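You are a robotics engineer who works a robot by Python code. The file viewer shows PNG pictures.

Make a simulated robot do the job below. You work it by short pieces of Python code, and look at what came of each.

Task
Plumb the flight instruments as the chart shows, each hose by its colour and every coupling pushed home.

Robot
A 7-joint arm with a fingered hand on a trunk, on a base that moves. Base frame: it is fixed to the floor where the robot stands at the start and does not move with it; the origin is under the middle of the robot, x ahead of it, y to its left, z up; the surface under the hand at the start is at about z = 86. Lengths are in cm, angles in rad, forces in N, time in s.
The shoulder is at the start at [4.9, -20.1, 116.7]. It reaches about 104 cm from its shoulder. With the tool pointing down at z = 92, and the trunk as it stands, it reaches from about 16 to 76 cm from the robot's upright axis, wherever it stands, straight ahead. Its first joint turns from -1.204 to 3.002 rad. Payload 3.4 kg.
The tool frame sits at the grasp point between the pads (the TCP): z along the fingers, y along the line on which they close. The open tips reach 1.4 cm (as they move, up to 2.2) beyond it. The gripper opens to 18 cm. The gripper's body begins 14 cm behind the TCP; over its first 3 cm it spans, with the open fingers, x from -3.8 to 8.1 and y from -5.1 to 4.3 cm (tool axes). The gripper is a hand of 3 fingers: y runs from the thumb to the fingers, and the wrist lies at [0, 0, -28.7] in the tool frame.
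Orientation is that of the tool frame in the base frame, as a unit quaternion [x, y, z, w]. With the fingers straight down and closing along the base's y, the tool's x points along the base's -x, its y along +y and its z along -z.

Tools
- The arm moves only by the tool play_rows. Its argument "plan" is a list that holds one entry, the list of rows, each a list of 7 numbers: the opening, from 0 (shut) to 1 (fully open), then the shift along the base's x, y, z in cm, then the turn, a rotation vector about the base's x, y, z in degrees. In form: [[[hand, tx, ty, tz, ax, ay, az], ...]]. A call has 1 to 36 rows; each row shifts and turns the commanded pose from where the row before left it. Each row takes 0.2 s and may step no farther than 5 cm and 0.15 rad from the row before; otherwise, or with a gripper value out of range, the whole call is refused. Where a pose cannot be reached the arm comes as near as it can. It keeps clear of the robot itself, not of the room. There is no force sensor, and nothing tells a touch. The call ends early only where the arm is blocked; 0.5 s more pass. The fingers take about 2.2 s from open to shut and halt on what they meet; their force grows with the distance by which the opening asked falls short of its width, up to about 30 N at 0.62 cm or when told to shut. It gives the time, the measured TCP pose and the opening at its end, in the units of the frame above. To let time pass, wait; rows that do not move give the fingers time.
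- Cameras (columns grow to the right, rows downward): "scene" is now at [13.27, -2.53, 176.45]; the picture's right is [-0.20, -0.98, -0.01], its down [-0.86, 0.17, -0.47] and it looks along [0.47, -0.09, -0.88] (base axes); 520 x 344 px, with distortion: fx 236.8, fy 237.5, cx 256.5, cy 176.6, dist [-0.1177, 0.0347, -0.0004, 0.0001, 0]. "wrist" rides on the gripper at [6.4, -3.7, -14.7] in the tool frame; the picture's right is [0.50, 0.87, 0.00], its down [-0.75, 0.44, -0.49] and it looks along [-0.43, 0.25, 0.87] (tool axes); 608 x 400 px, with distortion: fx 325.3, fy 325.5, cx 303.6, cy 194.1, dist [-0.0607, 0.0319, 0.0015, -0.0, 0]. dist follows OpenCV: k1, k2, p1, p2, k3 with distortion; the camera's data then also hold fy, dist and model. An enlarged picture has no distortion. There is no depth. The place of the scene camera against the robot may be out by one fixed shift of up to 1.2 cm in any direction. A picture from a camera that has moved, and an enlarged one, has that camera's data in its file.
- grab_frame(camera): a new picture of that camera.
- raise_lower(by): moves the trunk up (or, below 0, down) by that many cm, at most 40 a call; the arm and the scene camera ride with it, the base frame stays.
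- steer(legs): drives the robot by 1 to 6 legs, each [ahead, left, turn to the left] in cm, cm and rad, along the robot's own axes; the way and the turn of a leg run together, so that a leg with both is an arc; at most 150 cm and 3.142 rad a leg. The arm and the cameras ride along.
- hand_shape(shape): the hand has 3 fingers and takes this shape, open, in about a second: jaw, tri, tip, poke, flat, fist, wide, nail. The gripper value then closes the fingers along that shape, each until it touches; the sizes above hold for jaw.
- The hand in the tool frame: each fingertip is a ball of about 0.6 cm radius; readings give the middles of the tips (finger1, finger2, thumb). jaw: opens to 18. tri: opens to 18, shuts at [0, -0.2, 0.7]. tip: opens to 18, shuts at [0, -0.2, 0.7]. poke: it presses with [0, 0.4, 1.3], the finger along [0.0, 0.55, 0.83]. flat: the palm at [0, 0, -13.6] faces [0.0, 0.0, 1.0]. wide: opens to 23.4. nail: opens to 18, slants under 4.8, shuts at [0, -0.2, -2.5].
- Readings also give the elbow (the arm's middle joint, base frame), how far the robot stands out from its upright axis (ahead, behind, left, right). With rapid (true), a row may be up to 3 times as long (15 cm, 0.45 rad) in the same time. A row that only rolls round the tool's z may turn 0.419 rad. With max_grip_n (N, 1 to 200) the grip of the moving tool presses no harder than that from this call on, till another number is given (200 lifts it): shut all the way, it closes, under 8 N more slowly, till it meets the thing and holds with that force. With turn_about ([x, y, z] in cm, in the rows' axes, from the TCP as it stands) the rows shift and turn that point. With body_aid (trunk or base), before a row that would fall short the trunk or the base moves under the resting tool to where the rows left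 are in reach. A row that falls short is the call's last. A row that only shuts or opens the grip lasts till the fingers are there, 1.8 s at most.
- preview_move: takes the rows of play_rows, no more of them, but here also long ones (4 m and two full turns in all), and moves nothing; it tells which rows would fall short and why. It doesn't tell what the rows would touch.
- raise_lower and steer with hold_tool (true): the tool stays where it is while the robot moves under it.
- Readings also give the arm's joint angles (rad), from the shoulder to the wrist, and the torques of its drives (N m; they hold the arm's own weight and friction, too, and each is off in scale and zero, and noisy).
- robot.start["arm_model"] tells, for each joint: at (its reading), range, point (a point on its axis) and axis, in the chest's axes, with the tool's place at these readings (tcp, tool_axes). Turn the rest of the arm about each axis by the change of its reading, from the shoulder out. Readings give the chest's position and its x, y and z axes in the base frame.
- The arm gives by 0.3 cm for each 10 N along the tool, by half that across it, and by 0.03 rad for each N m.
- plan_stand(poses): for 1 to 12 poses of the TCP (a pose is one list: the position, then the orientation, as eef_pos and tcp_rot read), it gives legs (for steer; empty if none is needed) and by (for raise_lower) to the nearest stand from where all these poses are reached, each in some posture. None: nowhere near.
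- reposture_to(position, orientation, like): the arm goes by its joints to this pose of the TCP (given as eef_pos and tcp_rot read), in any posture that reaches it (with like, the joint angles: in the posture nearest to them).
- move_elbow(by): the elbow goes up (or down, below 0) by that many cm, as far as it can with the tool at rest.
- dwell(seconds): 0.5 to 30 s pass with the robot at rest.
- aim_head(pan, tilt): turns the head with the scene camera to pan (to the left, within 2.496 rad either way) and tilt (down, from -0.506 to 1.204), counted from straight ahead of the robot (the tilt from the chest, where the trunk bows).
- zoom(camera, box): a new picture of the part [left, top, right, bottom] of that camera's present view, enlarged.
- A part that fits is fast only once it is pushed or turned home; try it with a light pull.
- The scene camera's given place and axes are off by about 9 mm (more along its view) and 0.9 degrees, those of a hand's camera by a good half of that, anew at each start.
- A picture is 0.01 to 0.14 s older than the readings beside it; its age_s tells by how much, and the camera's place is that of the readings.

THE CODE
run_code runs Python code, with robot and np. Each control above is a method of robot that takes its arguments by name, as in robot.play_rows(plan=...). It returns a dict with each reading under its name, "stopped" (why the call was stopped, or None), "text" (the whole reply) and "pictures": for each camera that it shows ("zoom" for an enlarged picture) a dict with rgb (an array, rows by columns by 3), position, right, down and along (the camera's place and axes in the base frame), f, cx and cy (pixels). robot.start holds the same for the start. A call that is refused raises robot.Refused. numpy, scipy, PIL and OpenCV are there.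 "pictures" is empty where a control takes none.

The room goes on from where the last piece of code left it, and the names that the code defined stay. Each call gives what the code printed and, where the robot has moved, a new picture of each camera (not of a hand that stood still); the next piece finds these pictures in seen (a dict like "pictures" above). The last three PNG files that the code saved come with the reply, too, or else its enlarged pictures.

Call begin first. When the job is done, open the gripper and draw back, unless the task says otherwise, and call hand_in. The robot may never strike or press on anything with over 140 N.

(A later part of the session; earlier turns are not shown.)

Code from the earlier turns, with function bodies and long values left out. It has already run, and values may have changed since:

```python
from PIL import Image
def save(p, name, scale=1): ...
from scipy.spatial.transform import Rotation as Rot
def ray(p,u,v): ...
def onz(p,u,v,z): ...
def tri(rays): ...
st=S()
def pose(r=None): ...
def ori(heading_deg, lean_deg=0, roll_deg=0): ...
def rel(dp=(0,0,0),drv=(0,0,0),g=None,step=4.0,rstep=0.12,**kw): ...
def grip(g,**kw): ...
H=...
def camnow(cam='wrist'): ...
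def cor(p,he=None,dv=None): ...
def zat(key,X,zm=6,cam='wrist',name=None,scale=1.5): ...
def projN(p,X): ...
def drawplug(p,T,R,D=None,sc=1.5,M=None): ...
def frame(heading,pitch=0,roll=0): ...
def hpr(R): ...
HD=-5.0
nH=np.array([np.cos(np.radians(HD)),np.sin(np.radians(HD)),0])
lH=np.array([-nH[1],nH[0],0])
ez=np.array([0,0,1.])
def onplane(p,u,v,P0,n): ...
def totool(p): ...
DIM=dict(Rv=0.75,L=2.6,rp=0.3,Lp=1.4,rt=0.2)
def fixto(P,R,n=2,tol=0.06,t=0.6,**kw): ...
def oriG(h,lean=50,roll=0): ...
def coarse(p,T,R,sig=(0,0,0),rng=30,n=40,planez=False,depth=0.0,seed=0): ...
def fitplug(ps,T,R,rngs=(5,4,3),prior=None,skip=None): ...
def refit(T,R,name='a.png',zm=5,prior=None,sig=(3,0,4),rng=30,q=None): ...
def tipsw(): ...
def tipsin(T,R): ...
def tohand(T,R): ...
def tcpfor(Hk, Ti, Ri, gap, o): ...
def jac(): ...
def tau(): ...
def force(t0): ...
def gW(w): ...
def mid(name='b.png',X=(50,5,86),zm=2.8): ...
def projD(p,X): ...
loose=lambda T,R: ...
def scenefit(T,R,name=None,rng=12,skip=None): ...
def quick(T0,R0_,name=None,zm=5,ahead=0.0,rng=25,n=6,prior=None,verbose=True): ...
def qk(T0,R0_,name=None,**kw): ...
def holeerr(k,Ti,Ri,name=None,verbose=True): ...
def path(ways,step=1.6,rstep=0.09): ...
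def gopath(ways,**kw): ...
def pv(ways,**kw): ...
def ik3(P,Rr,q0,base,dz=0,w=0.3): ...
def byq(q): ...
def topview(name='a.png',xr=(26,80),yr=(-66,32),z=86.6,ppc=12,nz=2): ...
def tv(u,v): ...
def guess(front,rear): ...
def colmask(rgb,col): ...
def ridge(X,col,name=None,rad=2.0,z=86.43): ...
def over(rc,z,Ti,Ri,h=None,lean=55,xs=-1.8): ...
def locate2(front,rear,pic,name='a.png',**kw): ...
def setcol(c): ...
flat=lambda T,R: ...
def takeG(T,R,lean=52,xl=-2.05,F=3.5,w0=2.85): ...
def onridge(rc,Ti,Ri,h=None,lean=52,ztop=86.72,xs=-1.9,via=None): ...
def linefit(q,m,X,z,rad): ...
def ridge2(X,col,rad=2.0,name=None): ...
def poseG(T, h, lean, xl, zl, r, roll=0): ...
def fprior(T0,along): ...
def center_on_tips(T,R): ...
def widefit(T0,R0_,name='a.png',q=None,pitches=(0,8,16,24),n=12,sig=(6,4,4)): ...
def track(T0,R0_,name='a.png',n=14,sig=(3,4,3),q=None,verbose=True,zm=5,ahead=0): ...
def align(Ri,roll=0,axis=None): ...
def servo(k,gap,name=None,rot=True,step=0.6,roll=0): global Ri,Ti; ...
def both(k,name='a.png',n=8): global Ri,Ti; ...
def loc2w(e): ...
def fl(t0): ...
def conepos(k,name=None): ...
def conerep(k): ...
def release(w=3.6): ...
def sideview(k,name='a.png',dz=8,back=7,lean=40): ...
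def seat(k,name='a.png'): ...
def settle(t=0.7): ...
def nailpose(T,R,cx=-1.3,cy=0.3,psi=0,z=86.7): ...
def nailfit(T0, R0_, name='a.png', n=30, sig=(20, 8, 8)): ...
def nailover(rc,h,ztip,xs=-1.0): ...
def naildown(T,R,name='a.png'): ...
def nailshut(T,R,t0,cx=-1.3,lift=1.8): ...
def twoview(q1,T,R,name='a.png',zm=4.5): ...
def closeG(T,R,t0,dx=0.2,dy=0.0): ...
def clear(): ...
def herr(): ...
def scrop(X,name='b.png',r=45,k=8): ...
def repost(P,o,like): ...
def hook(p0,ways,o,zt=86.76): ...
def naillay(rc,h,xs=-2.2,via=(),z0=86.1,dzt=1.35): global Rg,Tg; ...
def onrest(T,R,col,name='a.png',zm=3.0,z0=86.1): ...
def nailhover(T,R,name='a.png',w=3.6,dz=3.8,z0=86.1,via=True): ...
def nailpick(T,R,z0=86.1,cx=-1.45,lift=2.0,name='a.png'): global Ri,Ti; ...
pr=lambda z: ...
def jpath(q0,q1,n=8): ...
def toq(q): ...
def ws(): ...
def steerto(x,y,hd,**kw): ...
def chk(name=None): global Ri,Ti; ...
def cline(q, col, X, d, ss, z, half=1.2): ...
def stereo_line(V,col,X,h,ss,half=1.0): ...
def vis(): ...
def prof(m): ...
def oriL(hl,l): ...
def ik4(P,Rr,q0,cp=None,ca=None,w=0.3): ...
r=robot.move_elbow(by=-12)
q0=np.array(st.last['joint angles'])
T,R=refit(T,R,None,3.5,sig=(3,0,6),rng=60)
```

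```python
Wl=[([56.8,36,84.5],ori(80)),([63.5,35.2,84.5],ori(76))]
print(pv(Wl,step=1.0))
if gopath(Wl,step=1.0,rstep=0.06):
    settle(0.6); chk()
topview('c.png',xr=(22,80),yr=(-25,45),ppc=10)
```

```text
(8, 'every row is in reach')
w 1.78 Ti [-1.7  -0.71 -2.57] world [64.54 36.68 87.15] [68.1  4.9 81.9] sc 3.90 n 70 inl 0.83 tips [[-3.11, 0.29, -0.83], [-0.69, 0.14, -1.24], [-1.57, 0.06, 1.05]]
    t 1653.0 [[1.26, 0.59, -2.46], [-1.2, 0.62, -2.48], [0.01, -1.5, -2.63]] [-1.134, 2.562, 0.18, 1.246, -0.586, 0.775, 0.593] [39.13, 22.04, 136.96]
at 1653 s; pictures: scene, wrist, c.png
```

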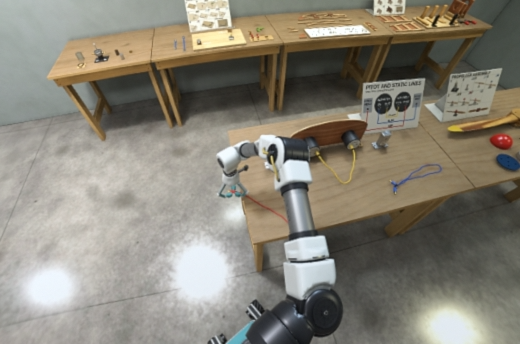

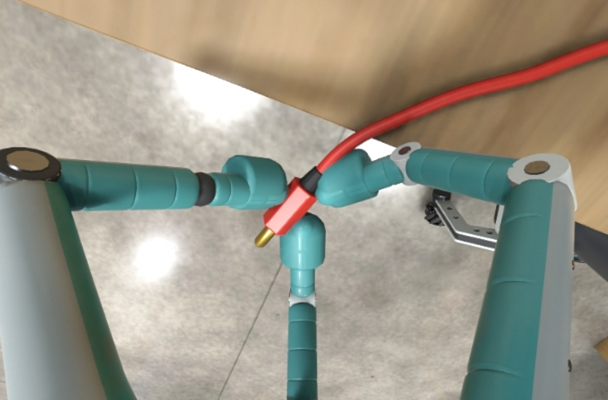

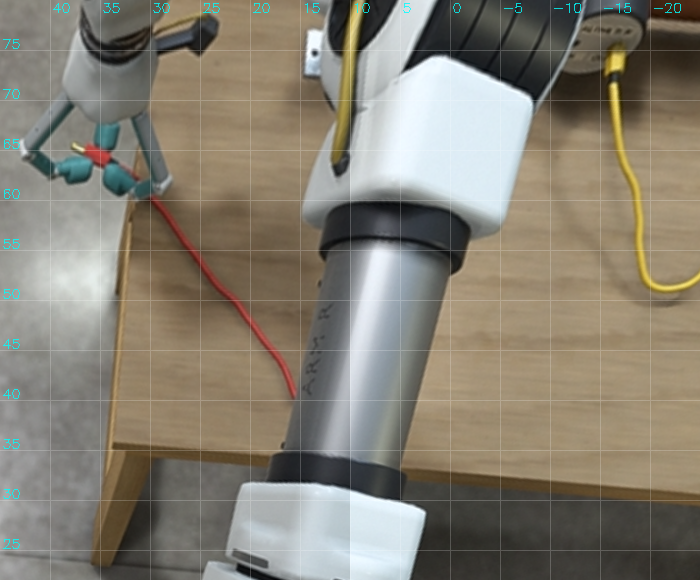

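```python
rel([0,0,86.3-tipsw()[:,2].mean()],step=0.3); settle(0.6)
w=st.last['grip_width']; ims=[]
for dw in (0.4,1.0,2.0):
    rel(g=gW(w+dw)); settle(0.7); q=cor(zat('g',tipsw().mean(0),2.0)); ims.append(q['rgb'])
Image.fromarray(np.vstack([np.hstack(ims[:2]),np.hstack([ims[2],ims[2]*0])])).save('a.png'); ws()
```

```text
w 3.74 [[2.2, 1.31, -2.53], [-2.19, 1.21, -2.54], [0.03, -2.53, -2.44]] [63.46 35.07 84.23] [-1.136, 2.56, 0.178, 1.248, -0.588, 0.771, 0.593] [39.14, 22.08, 137.13]
at 1659 s; pictures: scene, wrist, a.png
```

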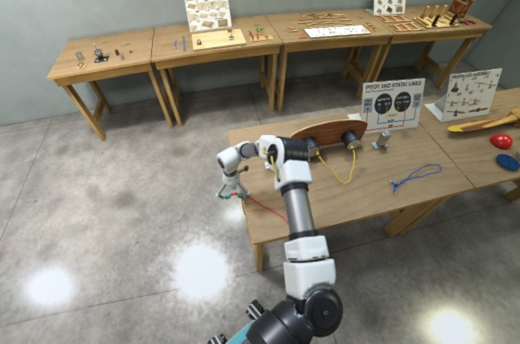

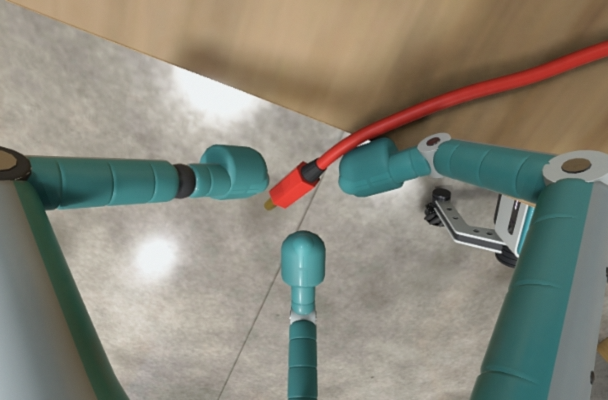

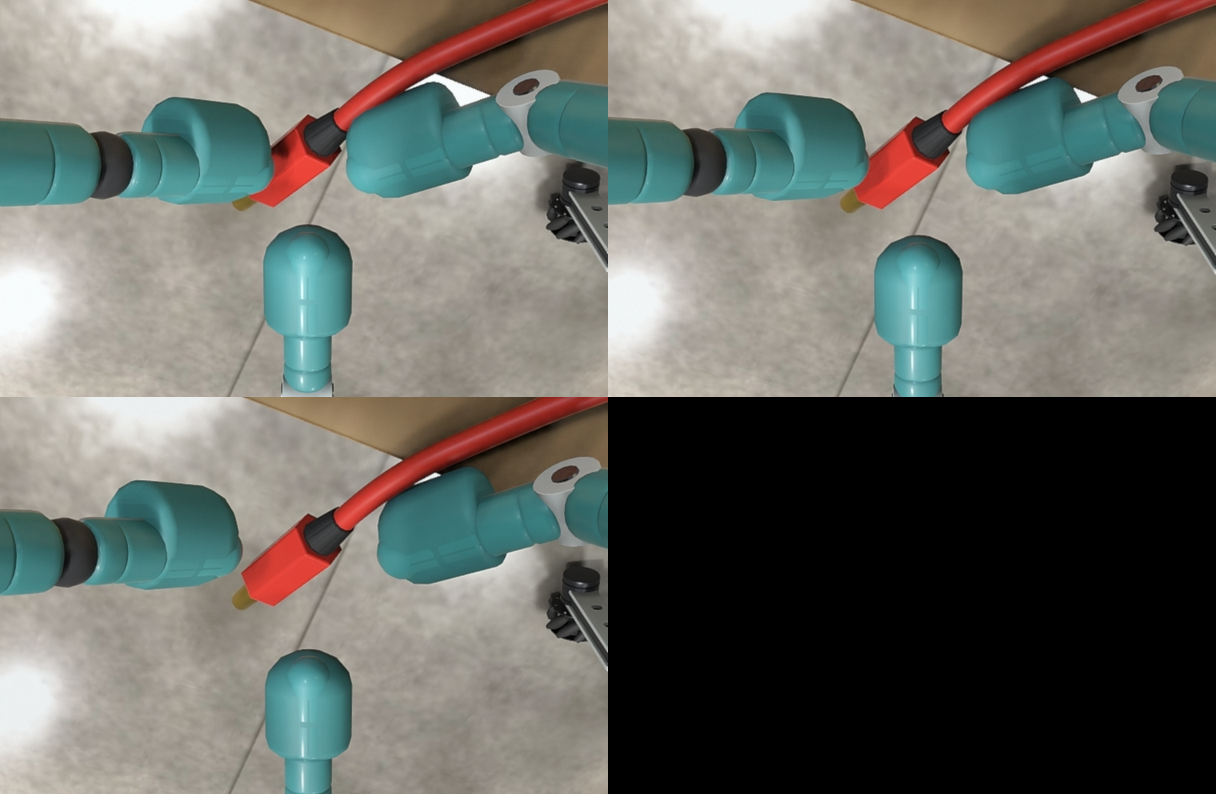

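```python
rel([0,0,3.0],step=0.8); settle(1.0)
q1=cor(zat('g',[64,35,85],3.5)); 
R=frame(55,-28); T=onz(q1,*projN(q1,np.array([64.6,36.2,84.3]))[0],84.3)
save(q1,'a.png',1.5); print(projN(q1,T)*1.5)
gopath([([58,33,89],ori(80))],step=1.5); settle(0.8)
q2=cor(zat('g',[64,35,85],3.5)); save(q2,'b.png',1.5)
```

```text
[[383.42 353.95]]
at 1663 s; pictures: scene, wrist, a.png, b.png
```

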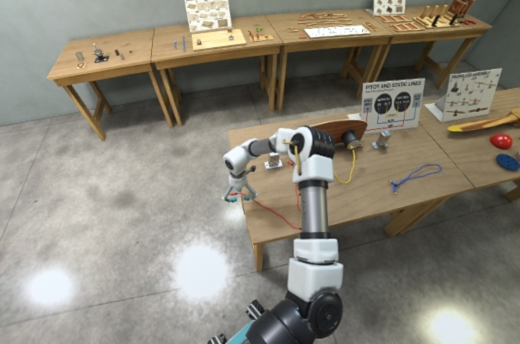

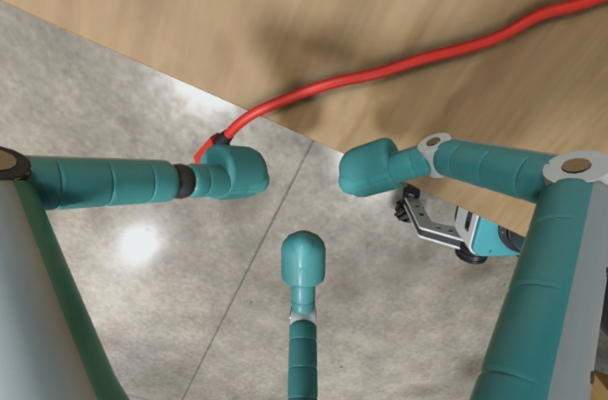

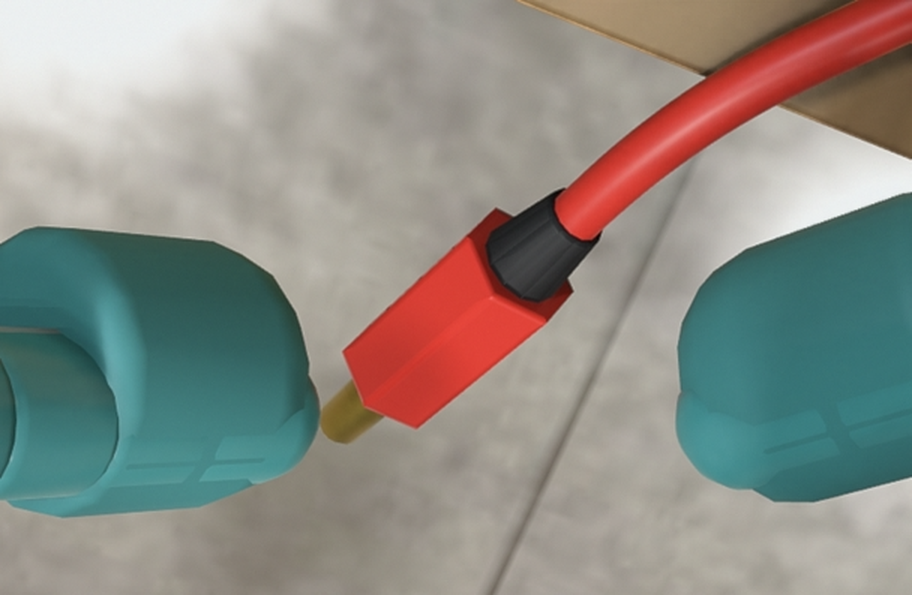

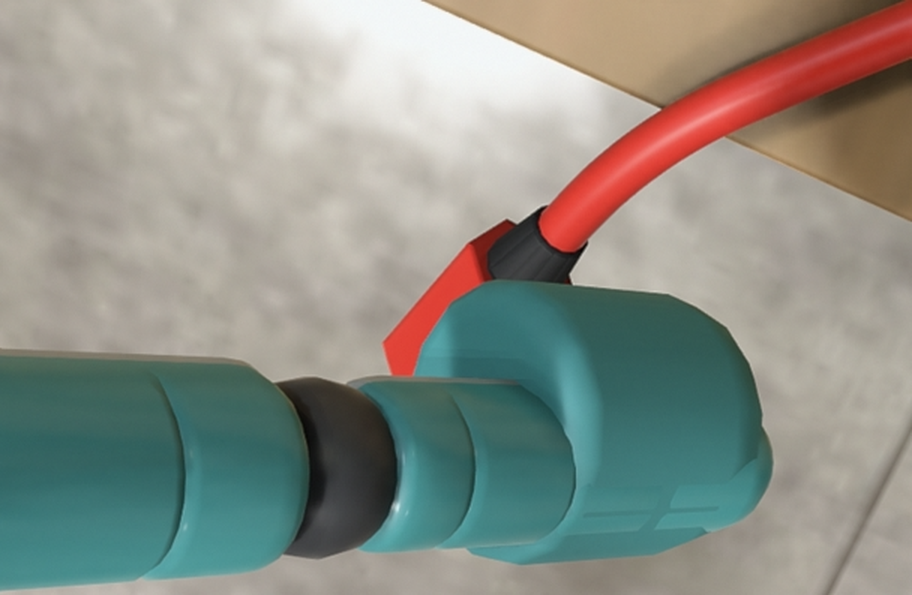

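```python
X,e=tri([ray(q1,578/1.5,215/1.5),ray(q2,563/1.5,229/1.5)]); print('cone end',X,e)
```

```text
cone end [63.   33.53 85.21] [0.0046275246032183755, 0.004627524603216481]
at 1663 s; pictures: none, as the robot has not moved
```

```python
def freefit(qs,Xc,tipuv,name='a.png',front=True):
    # Xc: cone end (3D); tipuv: pin tip pixel in qs[0]; length 5.0
    o,d=ray(qs[0],*tipuv); Lt=DIM['L']+DIM['Lc']+DIM['Lp']-0.1; b=(o-Xc)@d; disc=max(b*b-((o-Xc)@(o-Xc)-Lt*Lt),0); best=None
    for t in (-b+np.sqrt(disc),-b-np.sqrt(disc)):
        a=(o+d*t-Xc); a/=np.linalg.norm(a); h=np.degrees(np.arctan2(a[1],a[0])); p=np.degrees(np.arcsin(a[2]))
        for ro in range(0,60,10):
            R=frame(h,p,ro); T=Xc+a*(DIM['L']+DIM['Lc']); sc,T,R=coarse(qs[0],T,R,(3,2,2),8,n=6)
            if best is None or sc>best[0]: best=(sc,T,R)
    T,R,_,info=fitplug(qs,best[1],best[2]); print('plug',T,hpr(R),'sc %.2f'%best[0],info['n'],'inl %.2f'%info['inl'],info['sd'][:3],np.degrees(info['sd'][3:]))
    if name: Image.fromarray(drawplug(qs[0],T,R)).save(name)
    return T,R
T,R=freefit([q1,q2],X,(338/1.5,425/1.5))
e1,e2=onz(q1,520/1.5,0,86.1),onz(q1,910/1.5,158/1.5,86.1); print(e1,e2)
```

```text
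plug [64.4  36.58 84.02] [ 65.77 -20.59  41.24] sc 4.54 106 inl 0.90 [0.   0.01 0.01] [0.17 0.31 0.13]
[64.35 31.27 86.1 ] [60.02 31.67 86.1 ]
at 1663 s; pictures: a.png
```

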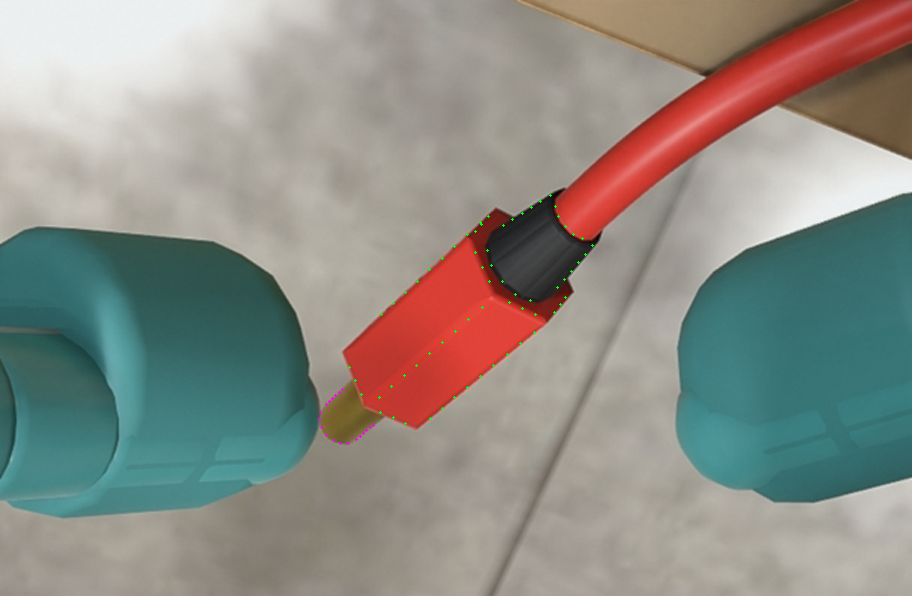

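```python
rel([-3,-3,9],step=2.5); st.last=robot.hand_shape(shape='jaw'); st.g=1.0; grip(gW(2.6),max_grip_n=20)
Wl=[([52,10,106],ori(50,30)),([52,-12,112],ori(30,50))]
print(pv(Wl,step=3,rstep=0.12)); gopath(Wl,step=3,rstep=0.12); settle(0.6); clear()
topview('c.png',xr=(24,84),yr=(-20,45),ppc=11)
```

```text
(16, 'every row is in reach')
   forearm axis to table 44.9 elbow [ -0.  -8. 136.] wrist [ 32. -23. 131.] q [1.091, 2.168, -1.545, 1.396, -0.286, 0.899, 0.127]
at 1673 s; pictures: scene, wrist, c.png
```

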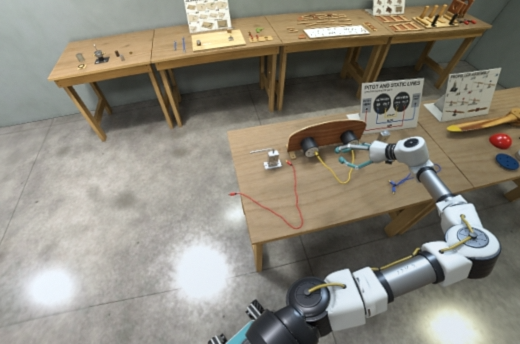

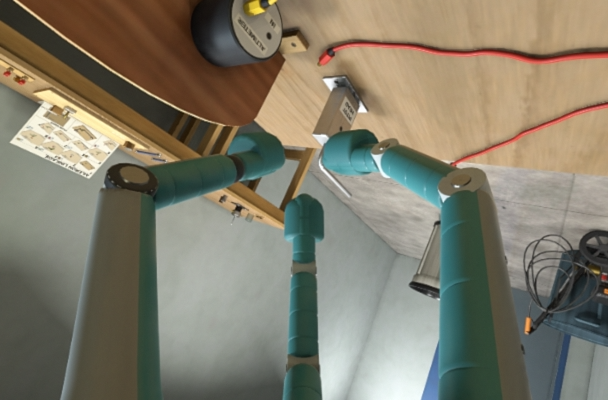

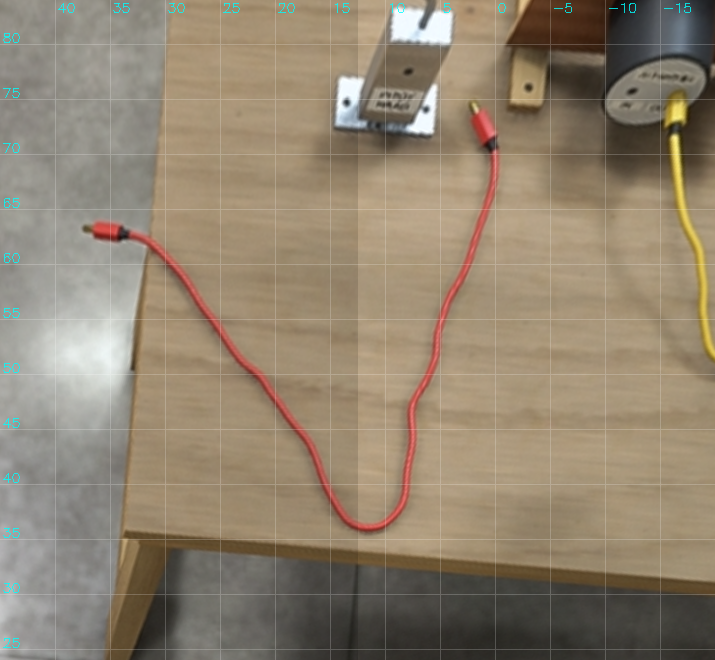

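```python
q=totool(cor(camnow('wrist'))); print(q['position'],st.last['fingertips'])
for uv in [(272,158),(255,153),(233,166),(200,174),(160,183),(127,195),(115,260),(105,330),(100,398)]:
    print(uv,onplane(q,*uv,np.zeros(3),np.array([1.,0,0])))
n1=np.array([-0.5,0.866,0])
for uv in [(335,155),(352,152),(385,155),(415,168),(440,180),(465,200),(472,260),(480,330),(485,398)]:
    X=onplane(q,*uv,np.zeros(3),n1); print(uv,np.hypot(X[0],X[1]).round(2),X[2].round(2))
save(q,'a.png',2)
```

```text
[  6.96  -3.92 -15.84] [[1.6, 0.96, 0.75], [-1.7, 1.05, 0.79], [-0.03, -1.91, 0.62]]
(272, 158) [ 0.   -2.07  0.64]
(255, 153) [ 0.   -3.03  0.16]
(233, 166) [ 0.   -3.76 -2.32]
(200, 174) [ 0.   -4.79 -4.24]
(160, 183) [ 0.   -5.75 -5.96]
(127, 195) [ 0.   -6.27 -7.28]
(115, 260) [ 0.   -5.36 -9.76]
(105, 330) [  0.    -4.67 -11.52]
(100, 398) [  0.    -4.11 -12.71]
(335, 155) 1.97 1.25
(352, 152) 2.93 0.51
(385, 155) 4.37 -1.63
(415, 168) 5.16 -3.93
(440, 180) 5.64 -5.47
(465, 200) 5.86 -7.08
(472, 260) 5.04 -9.44
(480, 330) 4.39 -11.31
(485, 398) 3.9 -12.57
at 1673 s; pictures: a.png
```

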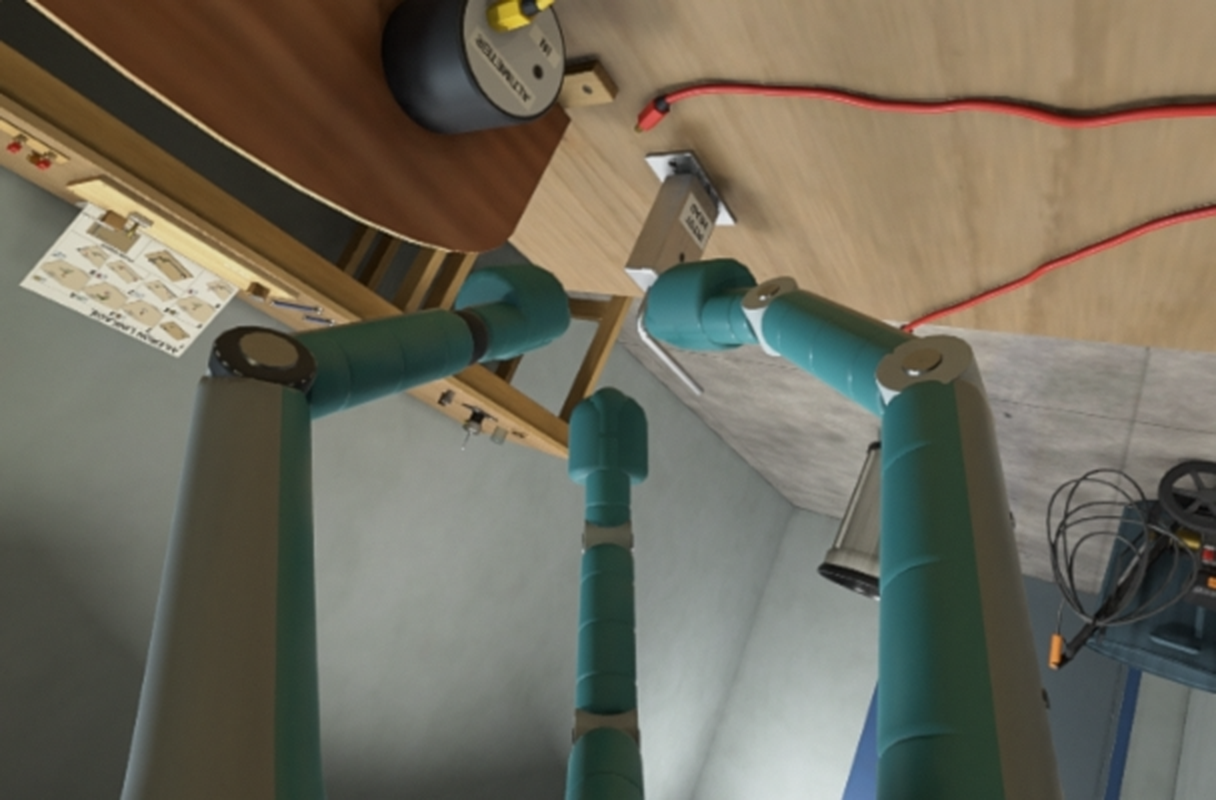

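```python
FS=[(0,0.72,0.6),(0.8,-0.05,0.95),(1.25,-0.75,0.95),(1.7,-1.5,0.55),(2.0,-2.1,0.6),(2.6,-3.2,0.55),(3.1,-4.3,0.55),(3.7,-5.8,0.55),(4.2,-7.2,0.8)]
def spheres(P,o,w):
    r0=(w+1.2)/2; out=[]
    for a in ([0.866,0.5],[-0.866,0.5],[0,-1]):
        for dr,z,rr in FS: out.append(np.r_[P+o.apply([a[0]*(r0+dr),a[1]*(r0+dr),z]),rr])
    return np.array(out)
def tabledist(X):
    ol=(X[:,:2]-[62.2,31.47])@lH[:2]; of=-(X[:,:2]-[32.5,1.0])@nH[:2]; up=X[:,2]-86.1
    d=np.c_[ol,of,up]; return np.where((d>0).any(1),np.linalg.norm(np.maximum(d,0),axis=1),d.max(1))
def poseF(T,R,lean,phi=0,xl=-1.8,up=0.0):
    h,p,_=hpr(R); F=Rot.from_matrix(frame(h,p,phi)); o=F*oriG(0,lean)
    return T+F.apply([xl,0,up])-o.apply([0,0,0.72]),o
for lean in (40,45,50,55):
    row=[]
    for phi in (-45,-30,-15,0,15,30,45):
        P,o=poseF(T,R,lean,phi); S=spheres(P,o,2.4); row.append((tabledist(S)-S[:,3]).min())
    print(lean,np.round(row,2))
```

```text
40 [-0.8   0.19  0.32 -0.11 -0.84 -1.17 -1.99]
45 [-1.08 -0.21  0.24 -0.26 -1.04 -1.27 -2.19]
50 [-1.39 -0.54  0.08 -0.52 -1.15 -1.55 -2.41]
55 [-1.73 -0.84 -0.25 -0.79 -1.23 -1.84 -2.6 ]
at 1673 s; pictures: none, as the robot has not moved
```

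```python
def hang(Lh,EI,mp=1.0,ml=0.05,kt=2.5):
    # elastica over an edge: Lh of free hose, then rigid plug with its weight 2.4 behind the cone end; kt: extra compliant length on the table
    th=np.zeros(41); s=np.linspace(0,Lh,41); ds=Lh/40
    for it in range(300):
        x=np.r_[0,np.cumsum(np.cos(th[:-1])*ds)]; xp=x[-1]+2.4*np.cos(th[-1])
        M=mp*(xp-x)+ml*np.array([((x[i:]-x[i])*ds).sum() for i in range(41)])
        tn=M[0]*kt/EI+np.r_[0,np.cumsum(M[:-1]*ds)]/EI; th=0.8*th+0.2*tn
    z=np.r_[0,np.cumsum(np.sin(th[:-1])*ds)]
    return x[-1],z[-1],np.degrees(th[-1])
for EI in (45,55,65): print(EI,hang(2.5,EI))
for Lh in (2.5,4,5.5,7,9):
    x,z,dr=hang(Lh,58); R_=frame(66,-dr); C_=np.array([61.4,31.55,86.35])+frame(55)[:,0]*x-ez*z; T_=C_+R_[:,0]*3.6
    best=[max((lambda S:(tabledist(S)-S[:,3]).min())(spheres(*poseF(T_,R_,lean,phi),2.4)) for phi in (-30,-22,-15,-8,0)) for lean in (45,50,55,60)]
    print(Lh,round(x,1),round(z,1),round(dr),T_,np.round(best,2))
```

```text
45 (np.float64(2.3345086375412802), np.float64(0.8838048736007523), np.float64(25.62011113198707))
55 (np.float64(2.3828685508013656), np.float64(0.747323763196105), np.float64(21.529282036628366))
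65 (np.float64(2.4132062453685688), np.float64(0.6453385695138505), np.float64(18.519124229155324))
2.5 2.4 0.7 21 [64.14 36.59 84.37] [ 0.45  0.17  0.06 -0.34]
4 3.6 1.6 31 [64.74 37.35 82.87] [1.4  0.97 0.7  0.39]
5.5 4.7 2.9 41 [65.17 37.84 81.13] [2.44 1.87 1.32 0.83]
7 5.4 4.3 50 [65.44 38.08 79.27] [3.45 2.74 2.07 1.56]
9 6.1 6.4 61 [65.59 38.12 76.81] [4.12 3.96 3.34 2.63]
at 1673 s; pictures: none, as the robot has not moved
```

```python
def pvl(ways):
    p0,Rc=pose(); rs=[]
    for P,R_ in ways:
        rs.append([st.g,*(np.array(P,float)-p0),*np.degrees((R_*Rc.inv()).as_rotvec())]); p0,Rc=np.array(P,float),R_
    return robot.preview_move(plan=[[list(map(float,x)) for x in rs]])['text'].split('\n')[0]
P,o=poseF(T,R,47,-18); zt=o.apply([0,0,1.]); print(P,zt)
oi=oriG(HD,80); Pi=H['ph']-nH*2
print(pvl([([56,15,106],oriG(50,45)),(P-zt*8+[0,0,2],o),(P,o),(P+[0,2,4],o),([60,22,94],oriG(35,60)),(Pi-nH*5,oi),(Pi,oi)]))
```

```text
[63.43 34.8  85.28] [ 0.38  0.33 -0.86]
would fall short: row 6 (row 6: joint 3 at its end (1 is at the shoulder); short by 12.0 cm and 0.75 rad; another posture of the arm reaches the last pose; with body_aid the robot looks for a place from which the rows are in reach)
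at 1673 s; pictures: scene, wrist
```

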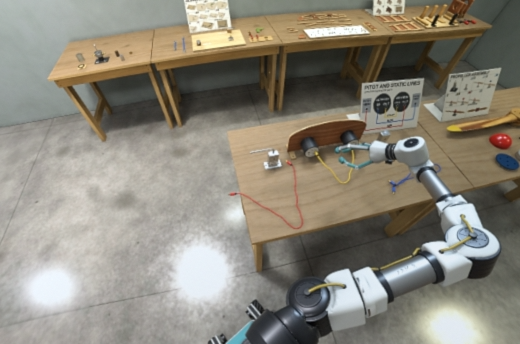

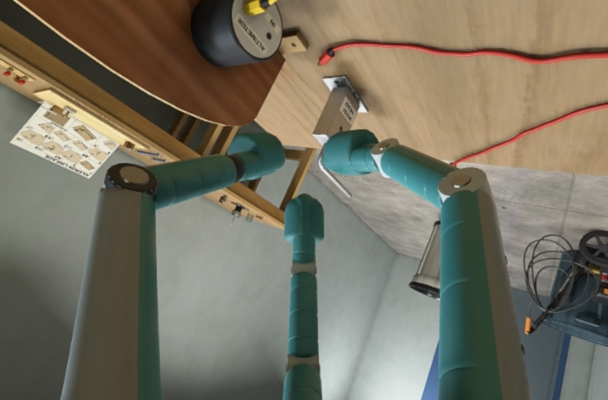

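```python
r=robot.move_elbow(by=-22); st.last=r; settle(0.8); clear()
WW=[([56,15,106],oriG(50,45)),(P-zt*8+[0,0,2],o),(P,o),(P+[0,2,4],o),([60,22,94],oriG(35,60)),(Pi-nH*5,oi),(Pi,oi)]
print(pvl(WW))
```

```text
forearm axis to table 43.2 elbow [  0.  -9. 123.] wrist [ 32. -23. 131.] q [1.717, 2.105, -1.529, 1.283, -0.93, 1.204, 0.503]
every row is in reach
at 1676 s; pictures: scene, wrist
```

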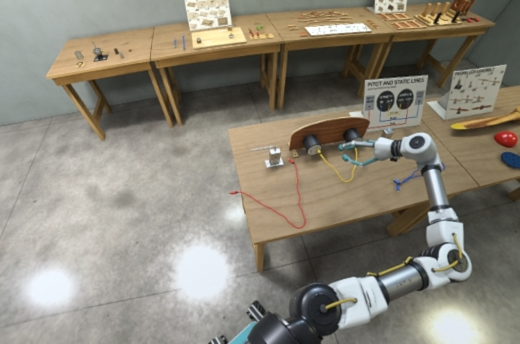

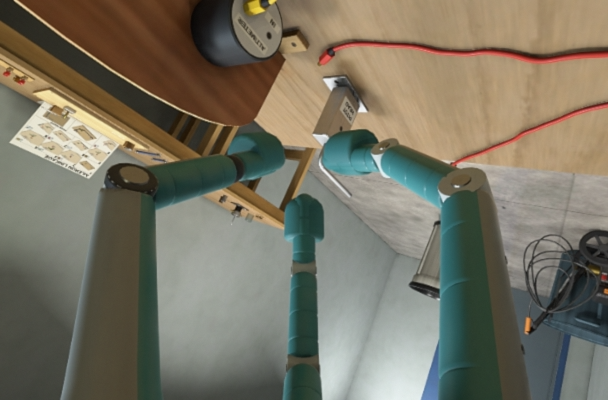

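```python
grip(gW(2.4))
gopath([WW[0]],step=3,rstep=0.12); settle(0.5); clear()
gopath([(P-zt*4+[0,0,3],o)],step=2.5,rstep=0.1); settle(0.8); clear()
q3=cor(zat('g',T-R[:,0]*1.3,4.0)); sc,T3,R3=coarse(q3,T,R,(2,2,2),30,n=10); T3,R3,_,info=fitplug([q3],T3,R3,prior=lambda T_,R_:np.array([((T_-T)@q3['along'])/0.1])); print(T3,hpr(R3),info['n'],info['inl'])
Image.fromarray(drawplug(q3,T3,R3)).save('a.png')
print(pvl(WW[2:]))
```

```text
forearm axis to table 38.3 elbow [  9.  -9. 121.] wrist [ 43.   0. 127.] q [1.976, 1.908, -1.857, 1.684, -1.145, 1.066, -0.819]
   forearm axis to table 30.8 elbow [ 27.  -0. 127.] wrist [ 51.  25. 117.] q [1.712, 1.347, -1.976, 1.679, -1.581, 0.756, -0.614]
[64.42 36.38 84.05] [ 66.28 -20.43  47.44] 82 0.8414634146341463
every row is in reach
at 1686 s; pictures: scene, wrist, a.png
```

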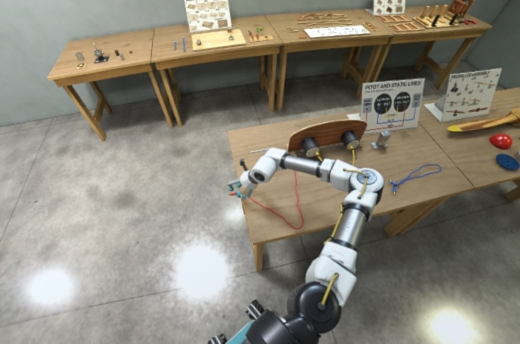

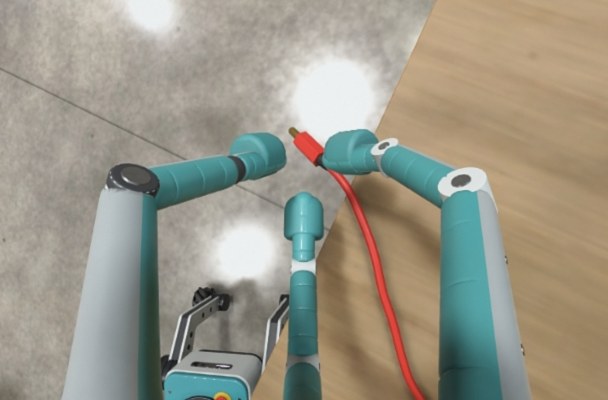

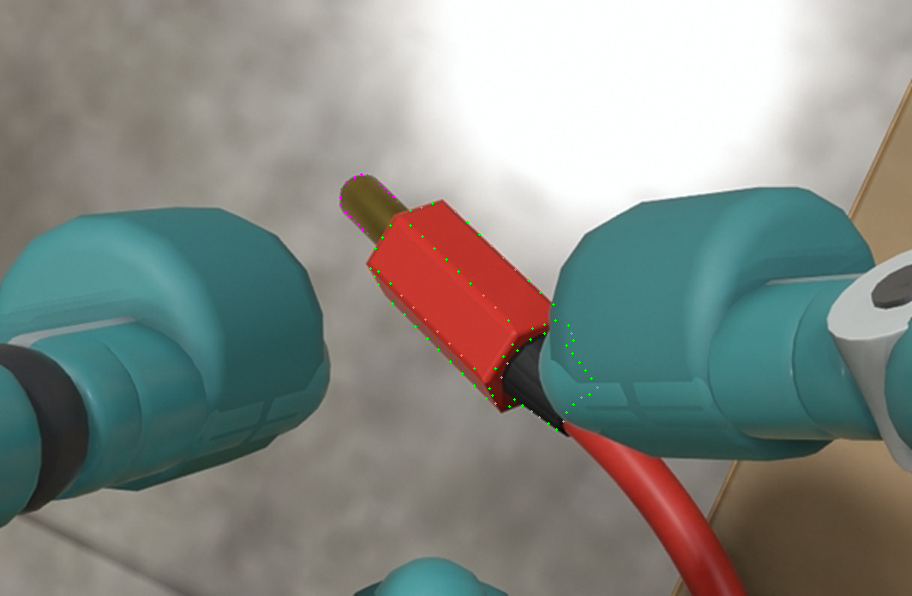

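```python
T,R=T3,R3
def edgeclr(): 
    S=spheres(*pose(),st.last['grip_width']); return round(float((tabledist(S)-S[:,3]).min()),2)
grip(gW(2.7))
P,o=poseF(T,R,48,-17,-1.75); Fp=frame(*hpr(R)[:2],-17); upv=Fp[:,2]
fixto(P+upv*2.2,o,2,step=1.0); t0=tau(); print(tipsin(T,Fp),edgeclr())
for s in (1.2,0.6):
    fixto(P+upv*s,o,1,step=0.4); print(s,tipsin(T,Fp),edgeclr(),force(t0))
q3=cor(zat('g',T-R[:,0]*1.3,4.0)); sc,T3,R3=coarse(q3,T,R,(2,2,2),30,n=10); T3,R3,_,info=fitplug([q3],T3,R3,prior=lambda T_,R_:np.array([((T_-T)@q3['along'])/0.1])); print(T3,hpr(R3),info['n'],info['inl'],tipsin(T3,Fp))
Image.fromarray(drawplug(q3,T3,R3)).save('a.png'); scrop(T-R[:,0]*2,'b.png',r=90,k=4)
```

```text
[[-2.32, -1.71, 1.26], [-2.38, 1.67, 1.37], [-0.46, -0.07, 3.56]] 1.51
1.2 [[-2.37, -1.61, 0.43], [-2.46, 1.76, 0.5], [-0.52, 0.07, 2.7]] 0.77 [ 0.35  0.87 -0.9 ]
0.6 [[-2.34, -1.77, -0.1], [-2.42, 1.61, -0.03], [-0.5, -0.09, 2.19]] 0.34 [ 0.33  0.84 -0.88]
[64.4  36.34 84.09] [ 65.98 -19.63  46.44] 75 0.8133333333333334 [[-2.3, -1.77, -0.13], [-2.37, 1.61, -0.06], [-0.46, -0.08, 2.16]]
at 1696 s; pictures: scene, wrist, a.png, b.png
```

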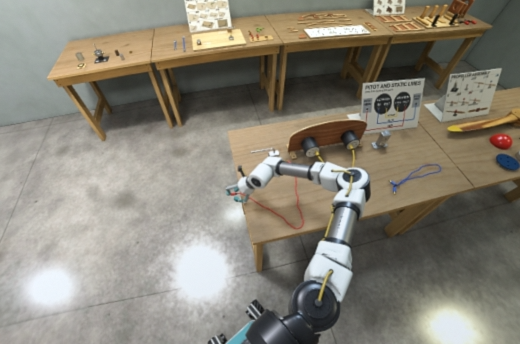

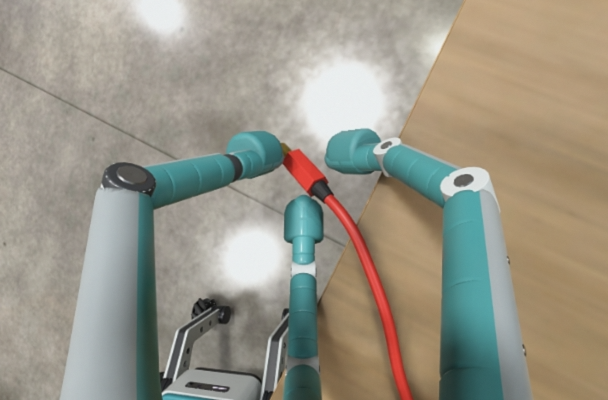

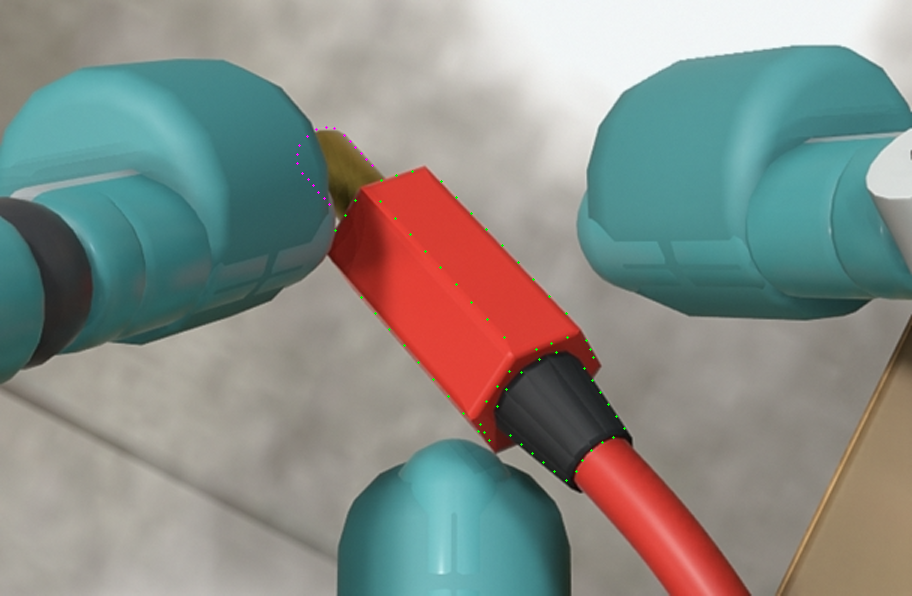

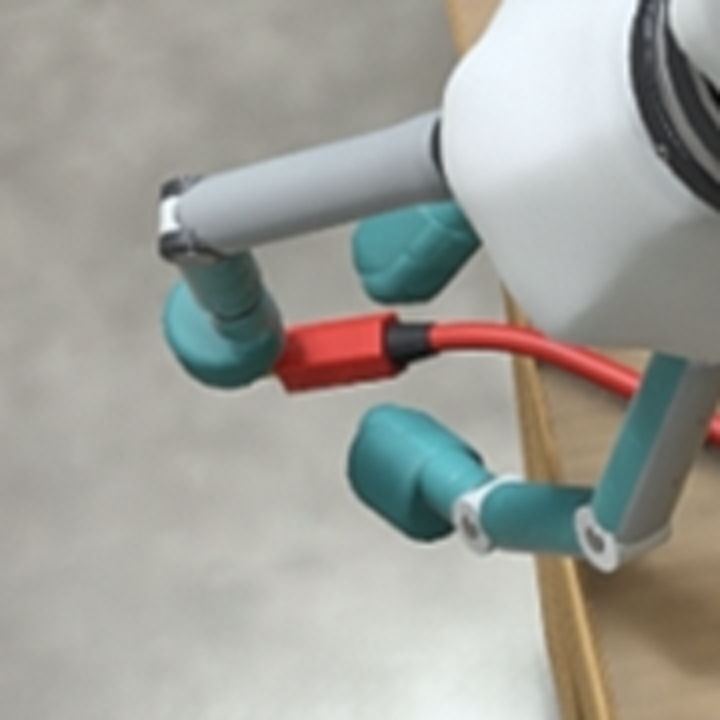

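```python
T,R=T3,R3; Fp=frame(*hpr(R)[:2],-17)
c=Fp.T@(tipsw().mean(0)-T); print(c)
rel(Fp@np.array([-1.7-c[0],-c[1],0.3-c[2]]),step=0.2); settle(0.5); print(tipsin(T,Fp),edgeclr(),force(t0))
rel(-Fp[:,2]*0.35,g=gW(2.1),step=0.2,max_grip_n=5); rel(); settle(0.5); print(st.last['grip_width'],tipsin(T,Fp),edgeclr(),force(t0))
qa=cor(zat('g',T-R[:,0]*1.3,4.0))
grip(0.0); settle(0.6); print(st.last['grip_width'],tipsin(T,Fp),force(t0))
qb=cor(zat('g',T-R[:,0]*1.3,4.0)); Ti,Ri=tohand(T,R)
Image.fromarray(np.vstack([qa['rgb'],qb['rgb']])).save('b.png')
Ti,Ri=widefit(Ti,Ri,'a.png',pitches=(0,10,20,28))
```

```text
[-1.7  -0.09  0.68]
[[-2.13, -1.7, -0.51], [-2.23, 1.68, -0.45], [-0.27, 0.0, 1.75]] 0.22 [ 0.27  0.46 -0.74]
2.12 [[-2.03, -1.57, -0.76], [-2.02, 1.47, -0.58], [-0.31, -0.03, 1.24]] 0.29 [-0.27  2.05  2.73]
1.28 [[-2.04, -1.06, -0.6], [-2.08, 1.07, -0.6], [-1.06, -0.07, 0.74]] [ 0.61  1.64 -1.67]
t 1701.2 w 1.28 T [-0.11 -0.47  1.82] lean/side [62.5  0.1] world hpr [ 61.4 -34.   38.2] sc 3.01 n 37 inl 0.97 tips [[-1.49, -0.97, 0.68], [-1.51, 0.17, -1.12], [-0.88, 0.86, 0.69]]
at 1701 s; pictures: scene, wrist, b.png, a.png
```

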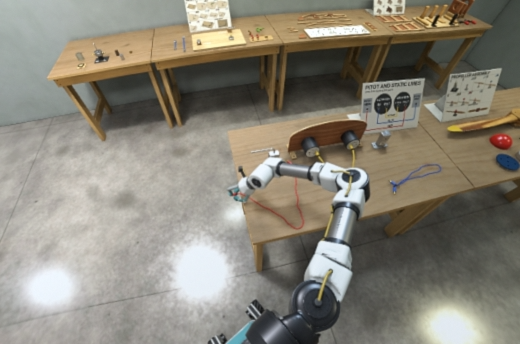

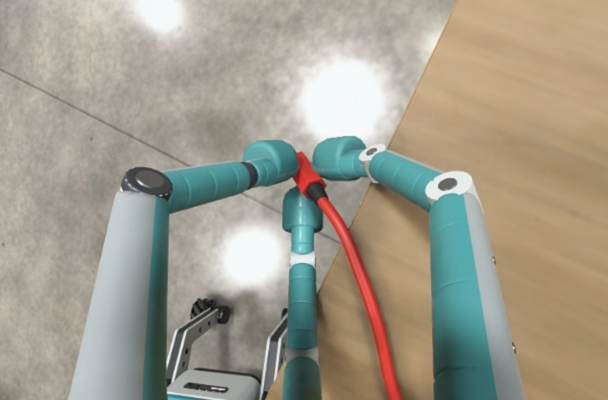

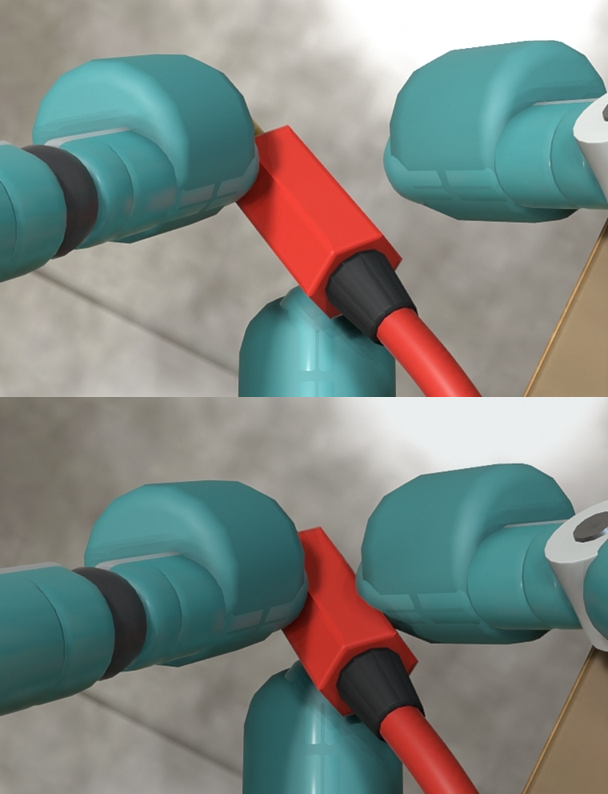

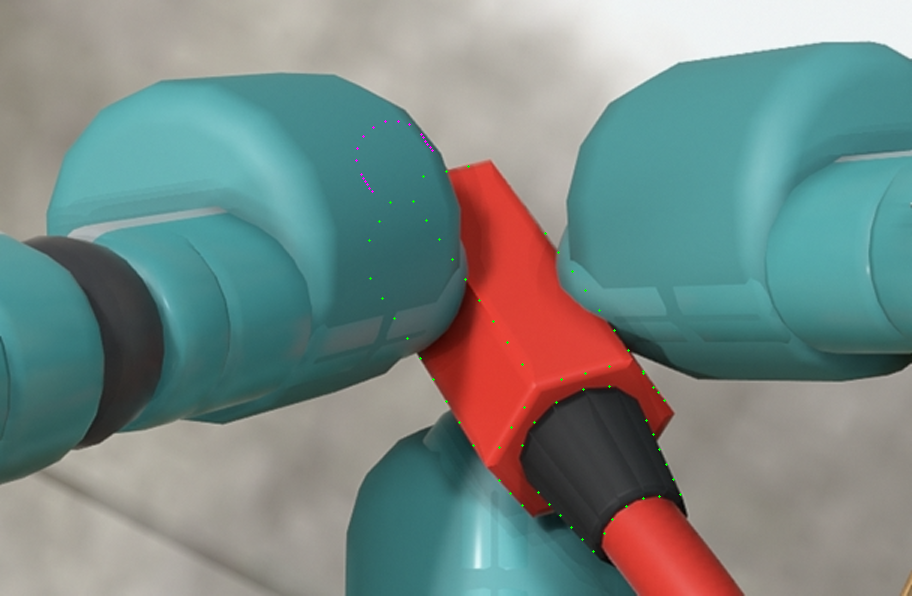

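```python
rel([0,0.3,4.0],step=0.7); settle(0.5); print(st.last['grip_width']); grip(0.0,max_grip_n=8); settle(2.0); print(st.last['grip_width'],st.last['fingertips'])
Ti,Ri=widefit(Ti,Ri,'a.png',pitches=(0,8,16))
print(pvl([([61,24,94],oriG(38,58)),(Pi-nH*5,oi),(Pi,oi)]))
```

```text
1.24
1.2 [[0.91, 0.62, 0.57], [-1.04, 0.6, 0.66], [0.01, -0.96, 0.57]]
t 1706.5 w 1.20 T [ 0.1  -0.27  1.88] lean/side [70.6 -1.8] world hpr [ 55.7 -40.8  34.8] sc 3.39 n 47 inl 0.87 tips [[-1.51, -0.8, 0.51], [-1.47, 0.23, -1.15], [-1.01, 0.95, 0.53]]
every row is in reach
at 1711 s; pictures: scene, wrist, a.png
```

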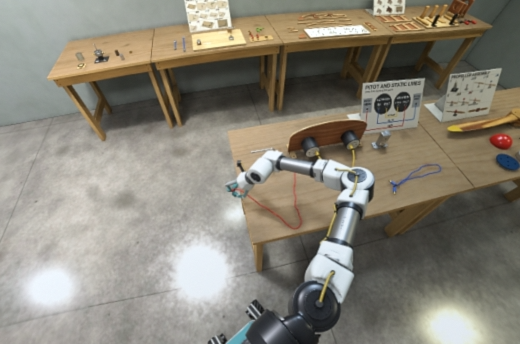

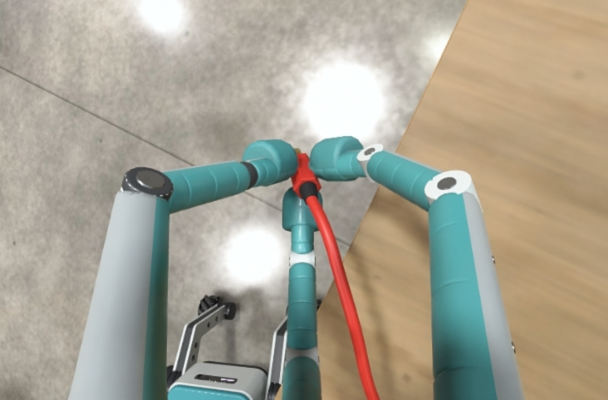

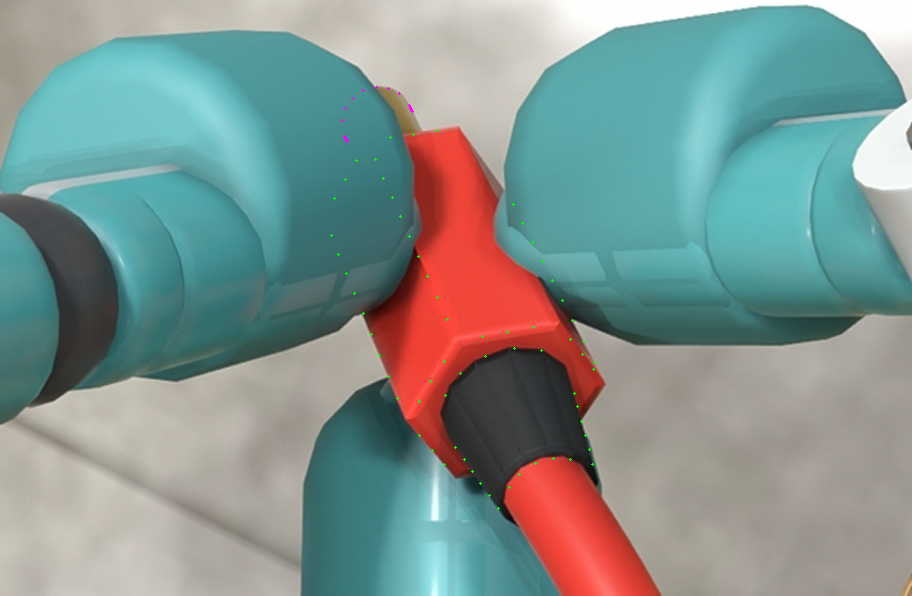

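```python
ok=gopath([([62,30,92],oriG(52,42,-8)),([63,22,94],oriG(32,60))],step=1.3,rstep=0.07); settle(1.0); clear()
Ti,Ri=widefit(Ti,Ri,'a.png',pitches=(0,6,12))
o=align(Ri); Pp=tcpfor(H['ph'],Ti,Ri,3,o); print(Pp,pvl([(Pp,o),(Pp+nH*4.5,o)]))
mid('b.png',(55,10,86),3.0)
```

```text
forearm axis to table 22.7 elbow [ 13.  -8. 122.] wrist [ 41.   9. 109.] q [2.011, 1.777, -2.553, 1.826, -0.656, 0.002, -1.175]
t 1719.2 w 1.25 T [ 0.05 -0.2   2.02] lean/side [79.5 -1.9] world hpr [ 29.7 -19.7  59.4] sc 3.36 n 55 inl 0.76 tips [[-1.5, -0.76, 0.54], [-1.6, 0.13, -1.1], [-1.29, 0.87, 0.51]]
[65.94 10.74 93.31] would fall short: row 1 (row 1: joint 3 at its end (1 is at the shoulder); short by 11.4 cm and 0.698 rad; another posture of the arm reaches the last pose; with body_aid the robot looks for a place from which the rows are in reach)
at 1719 s; pictures: scene, wrist, a.png, b.png
```

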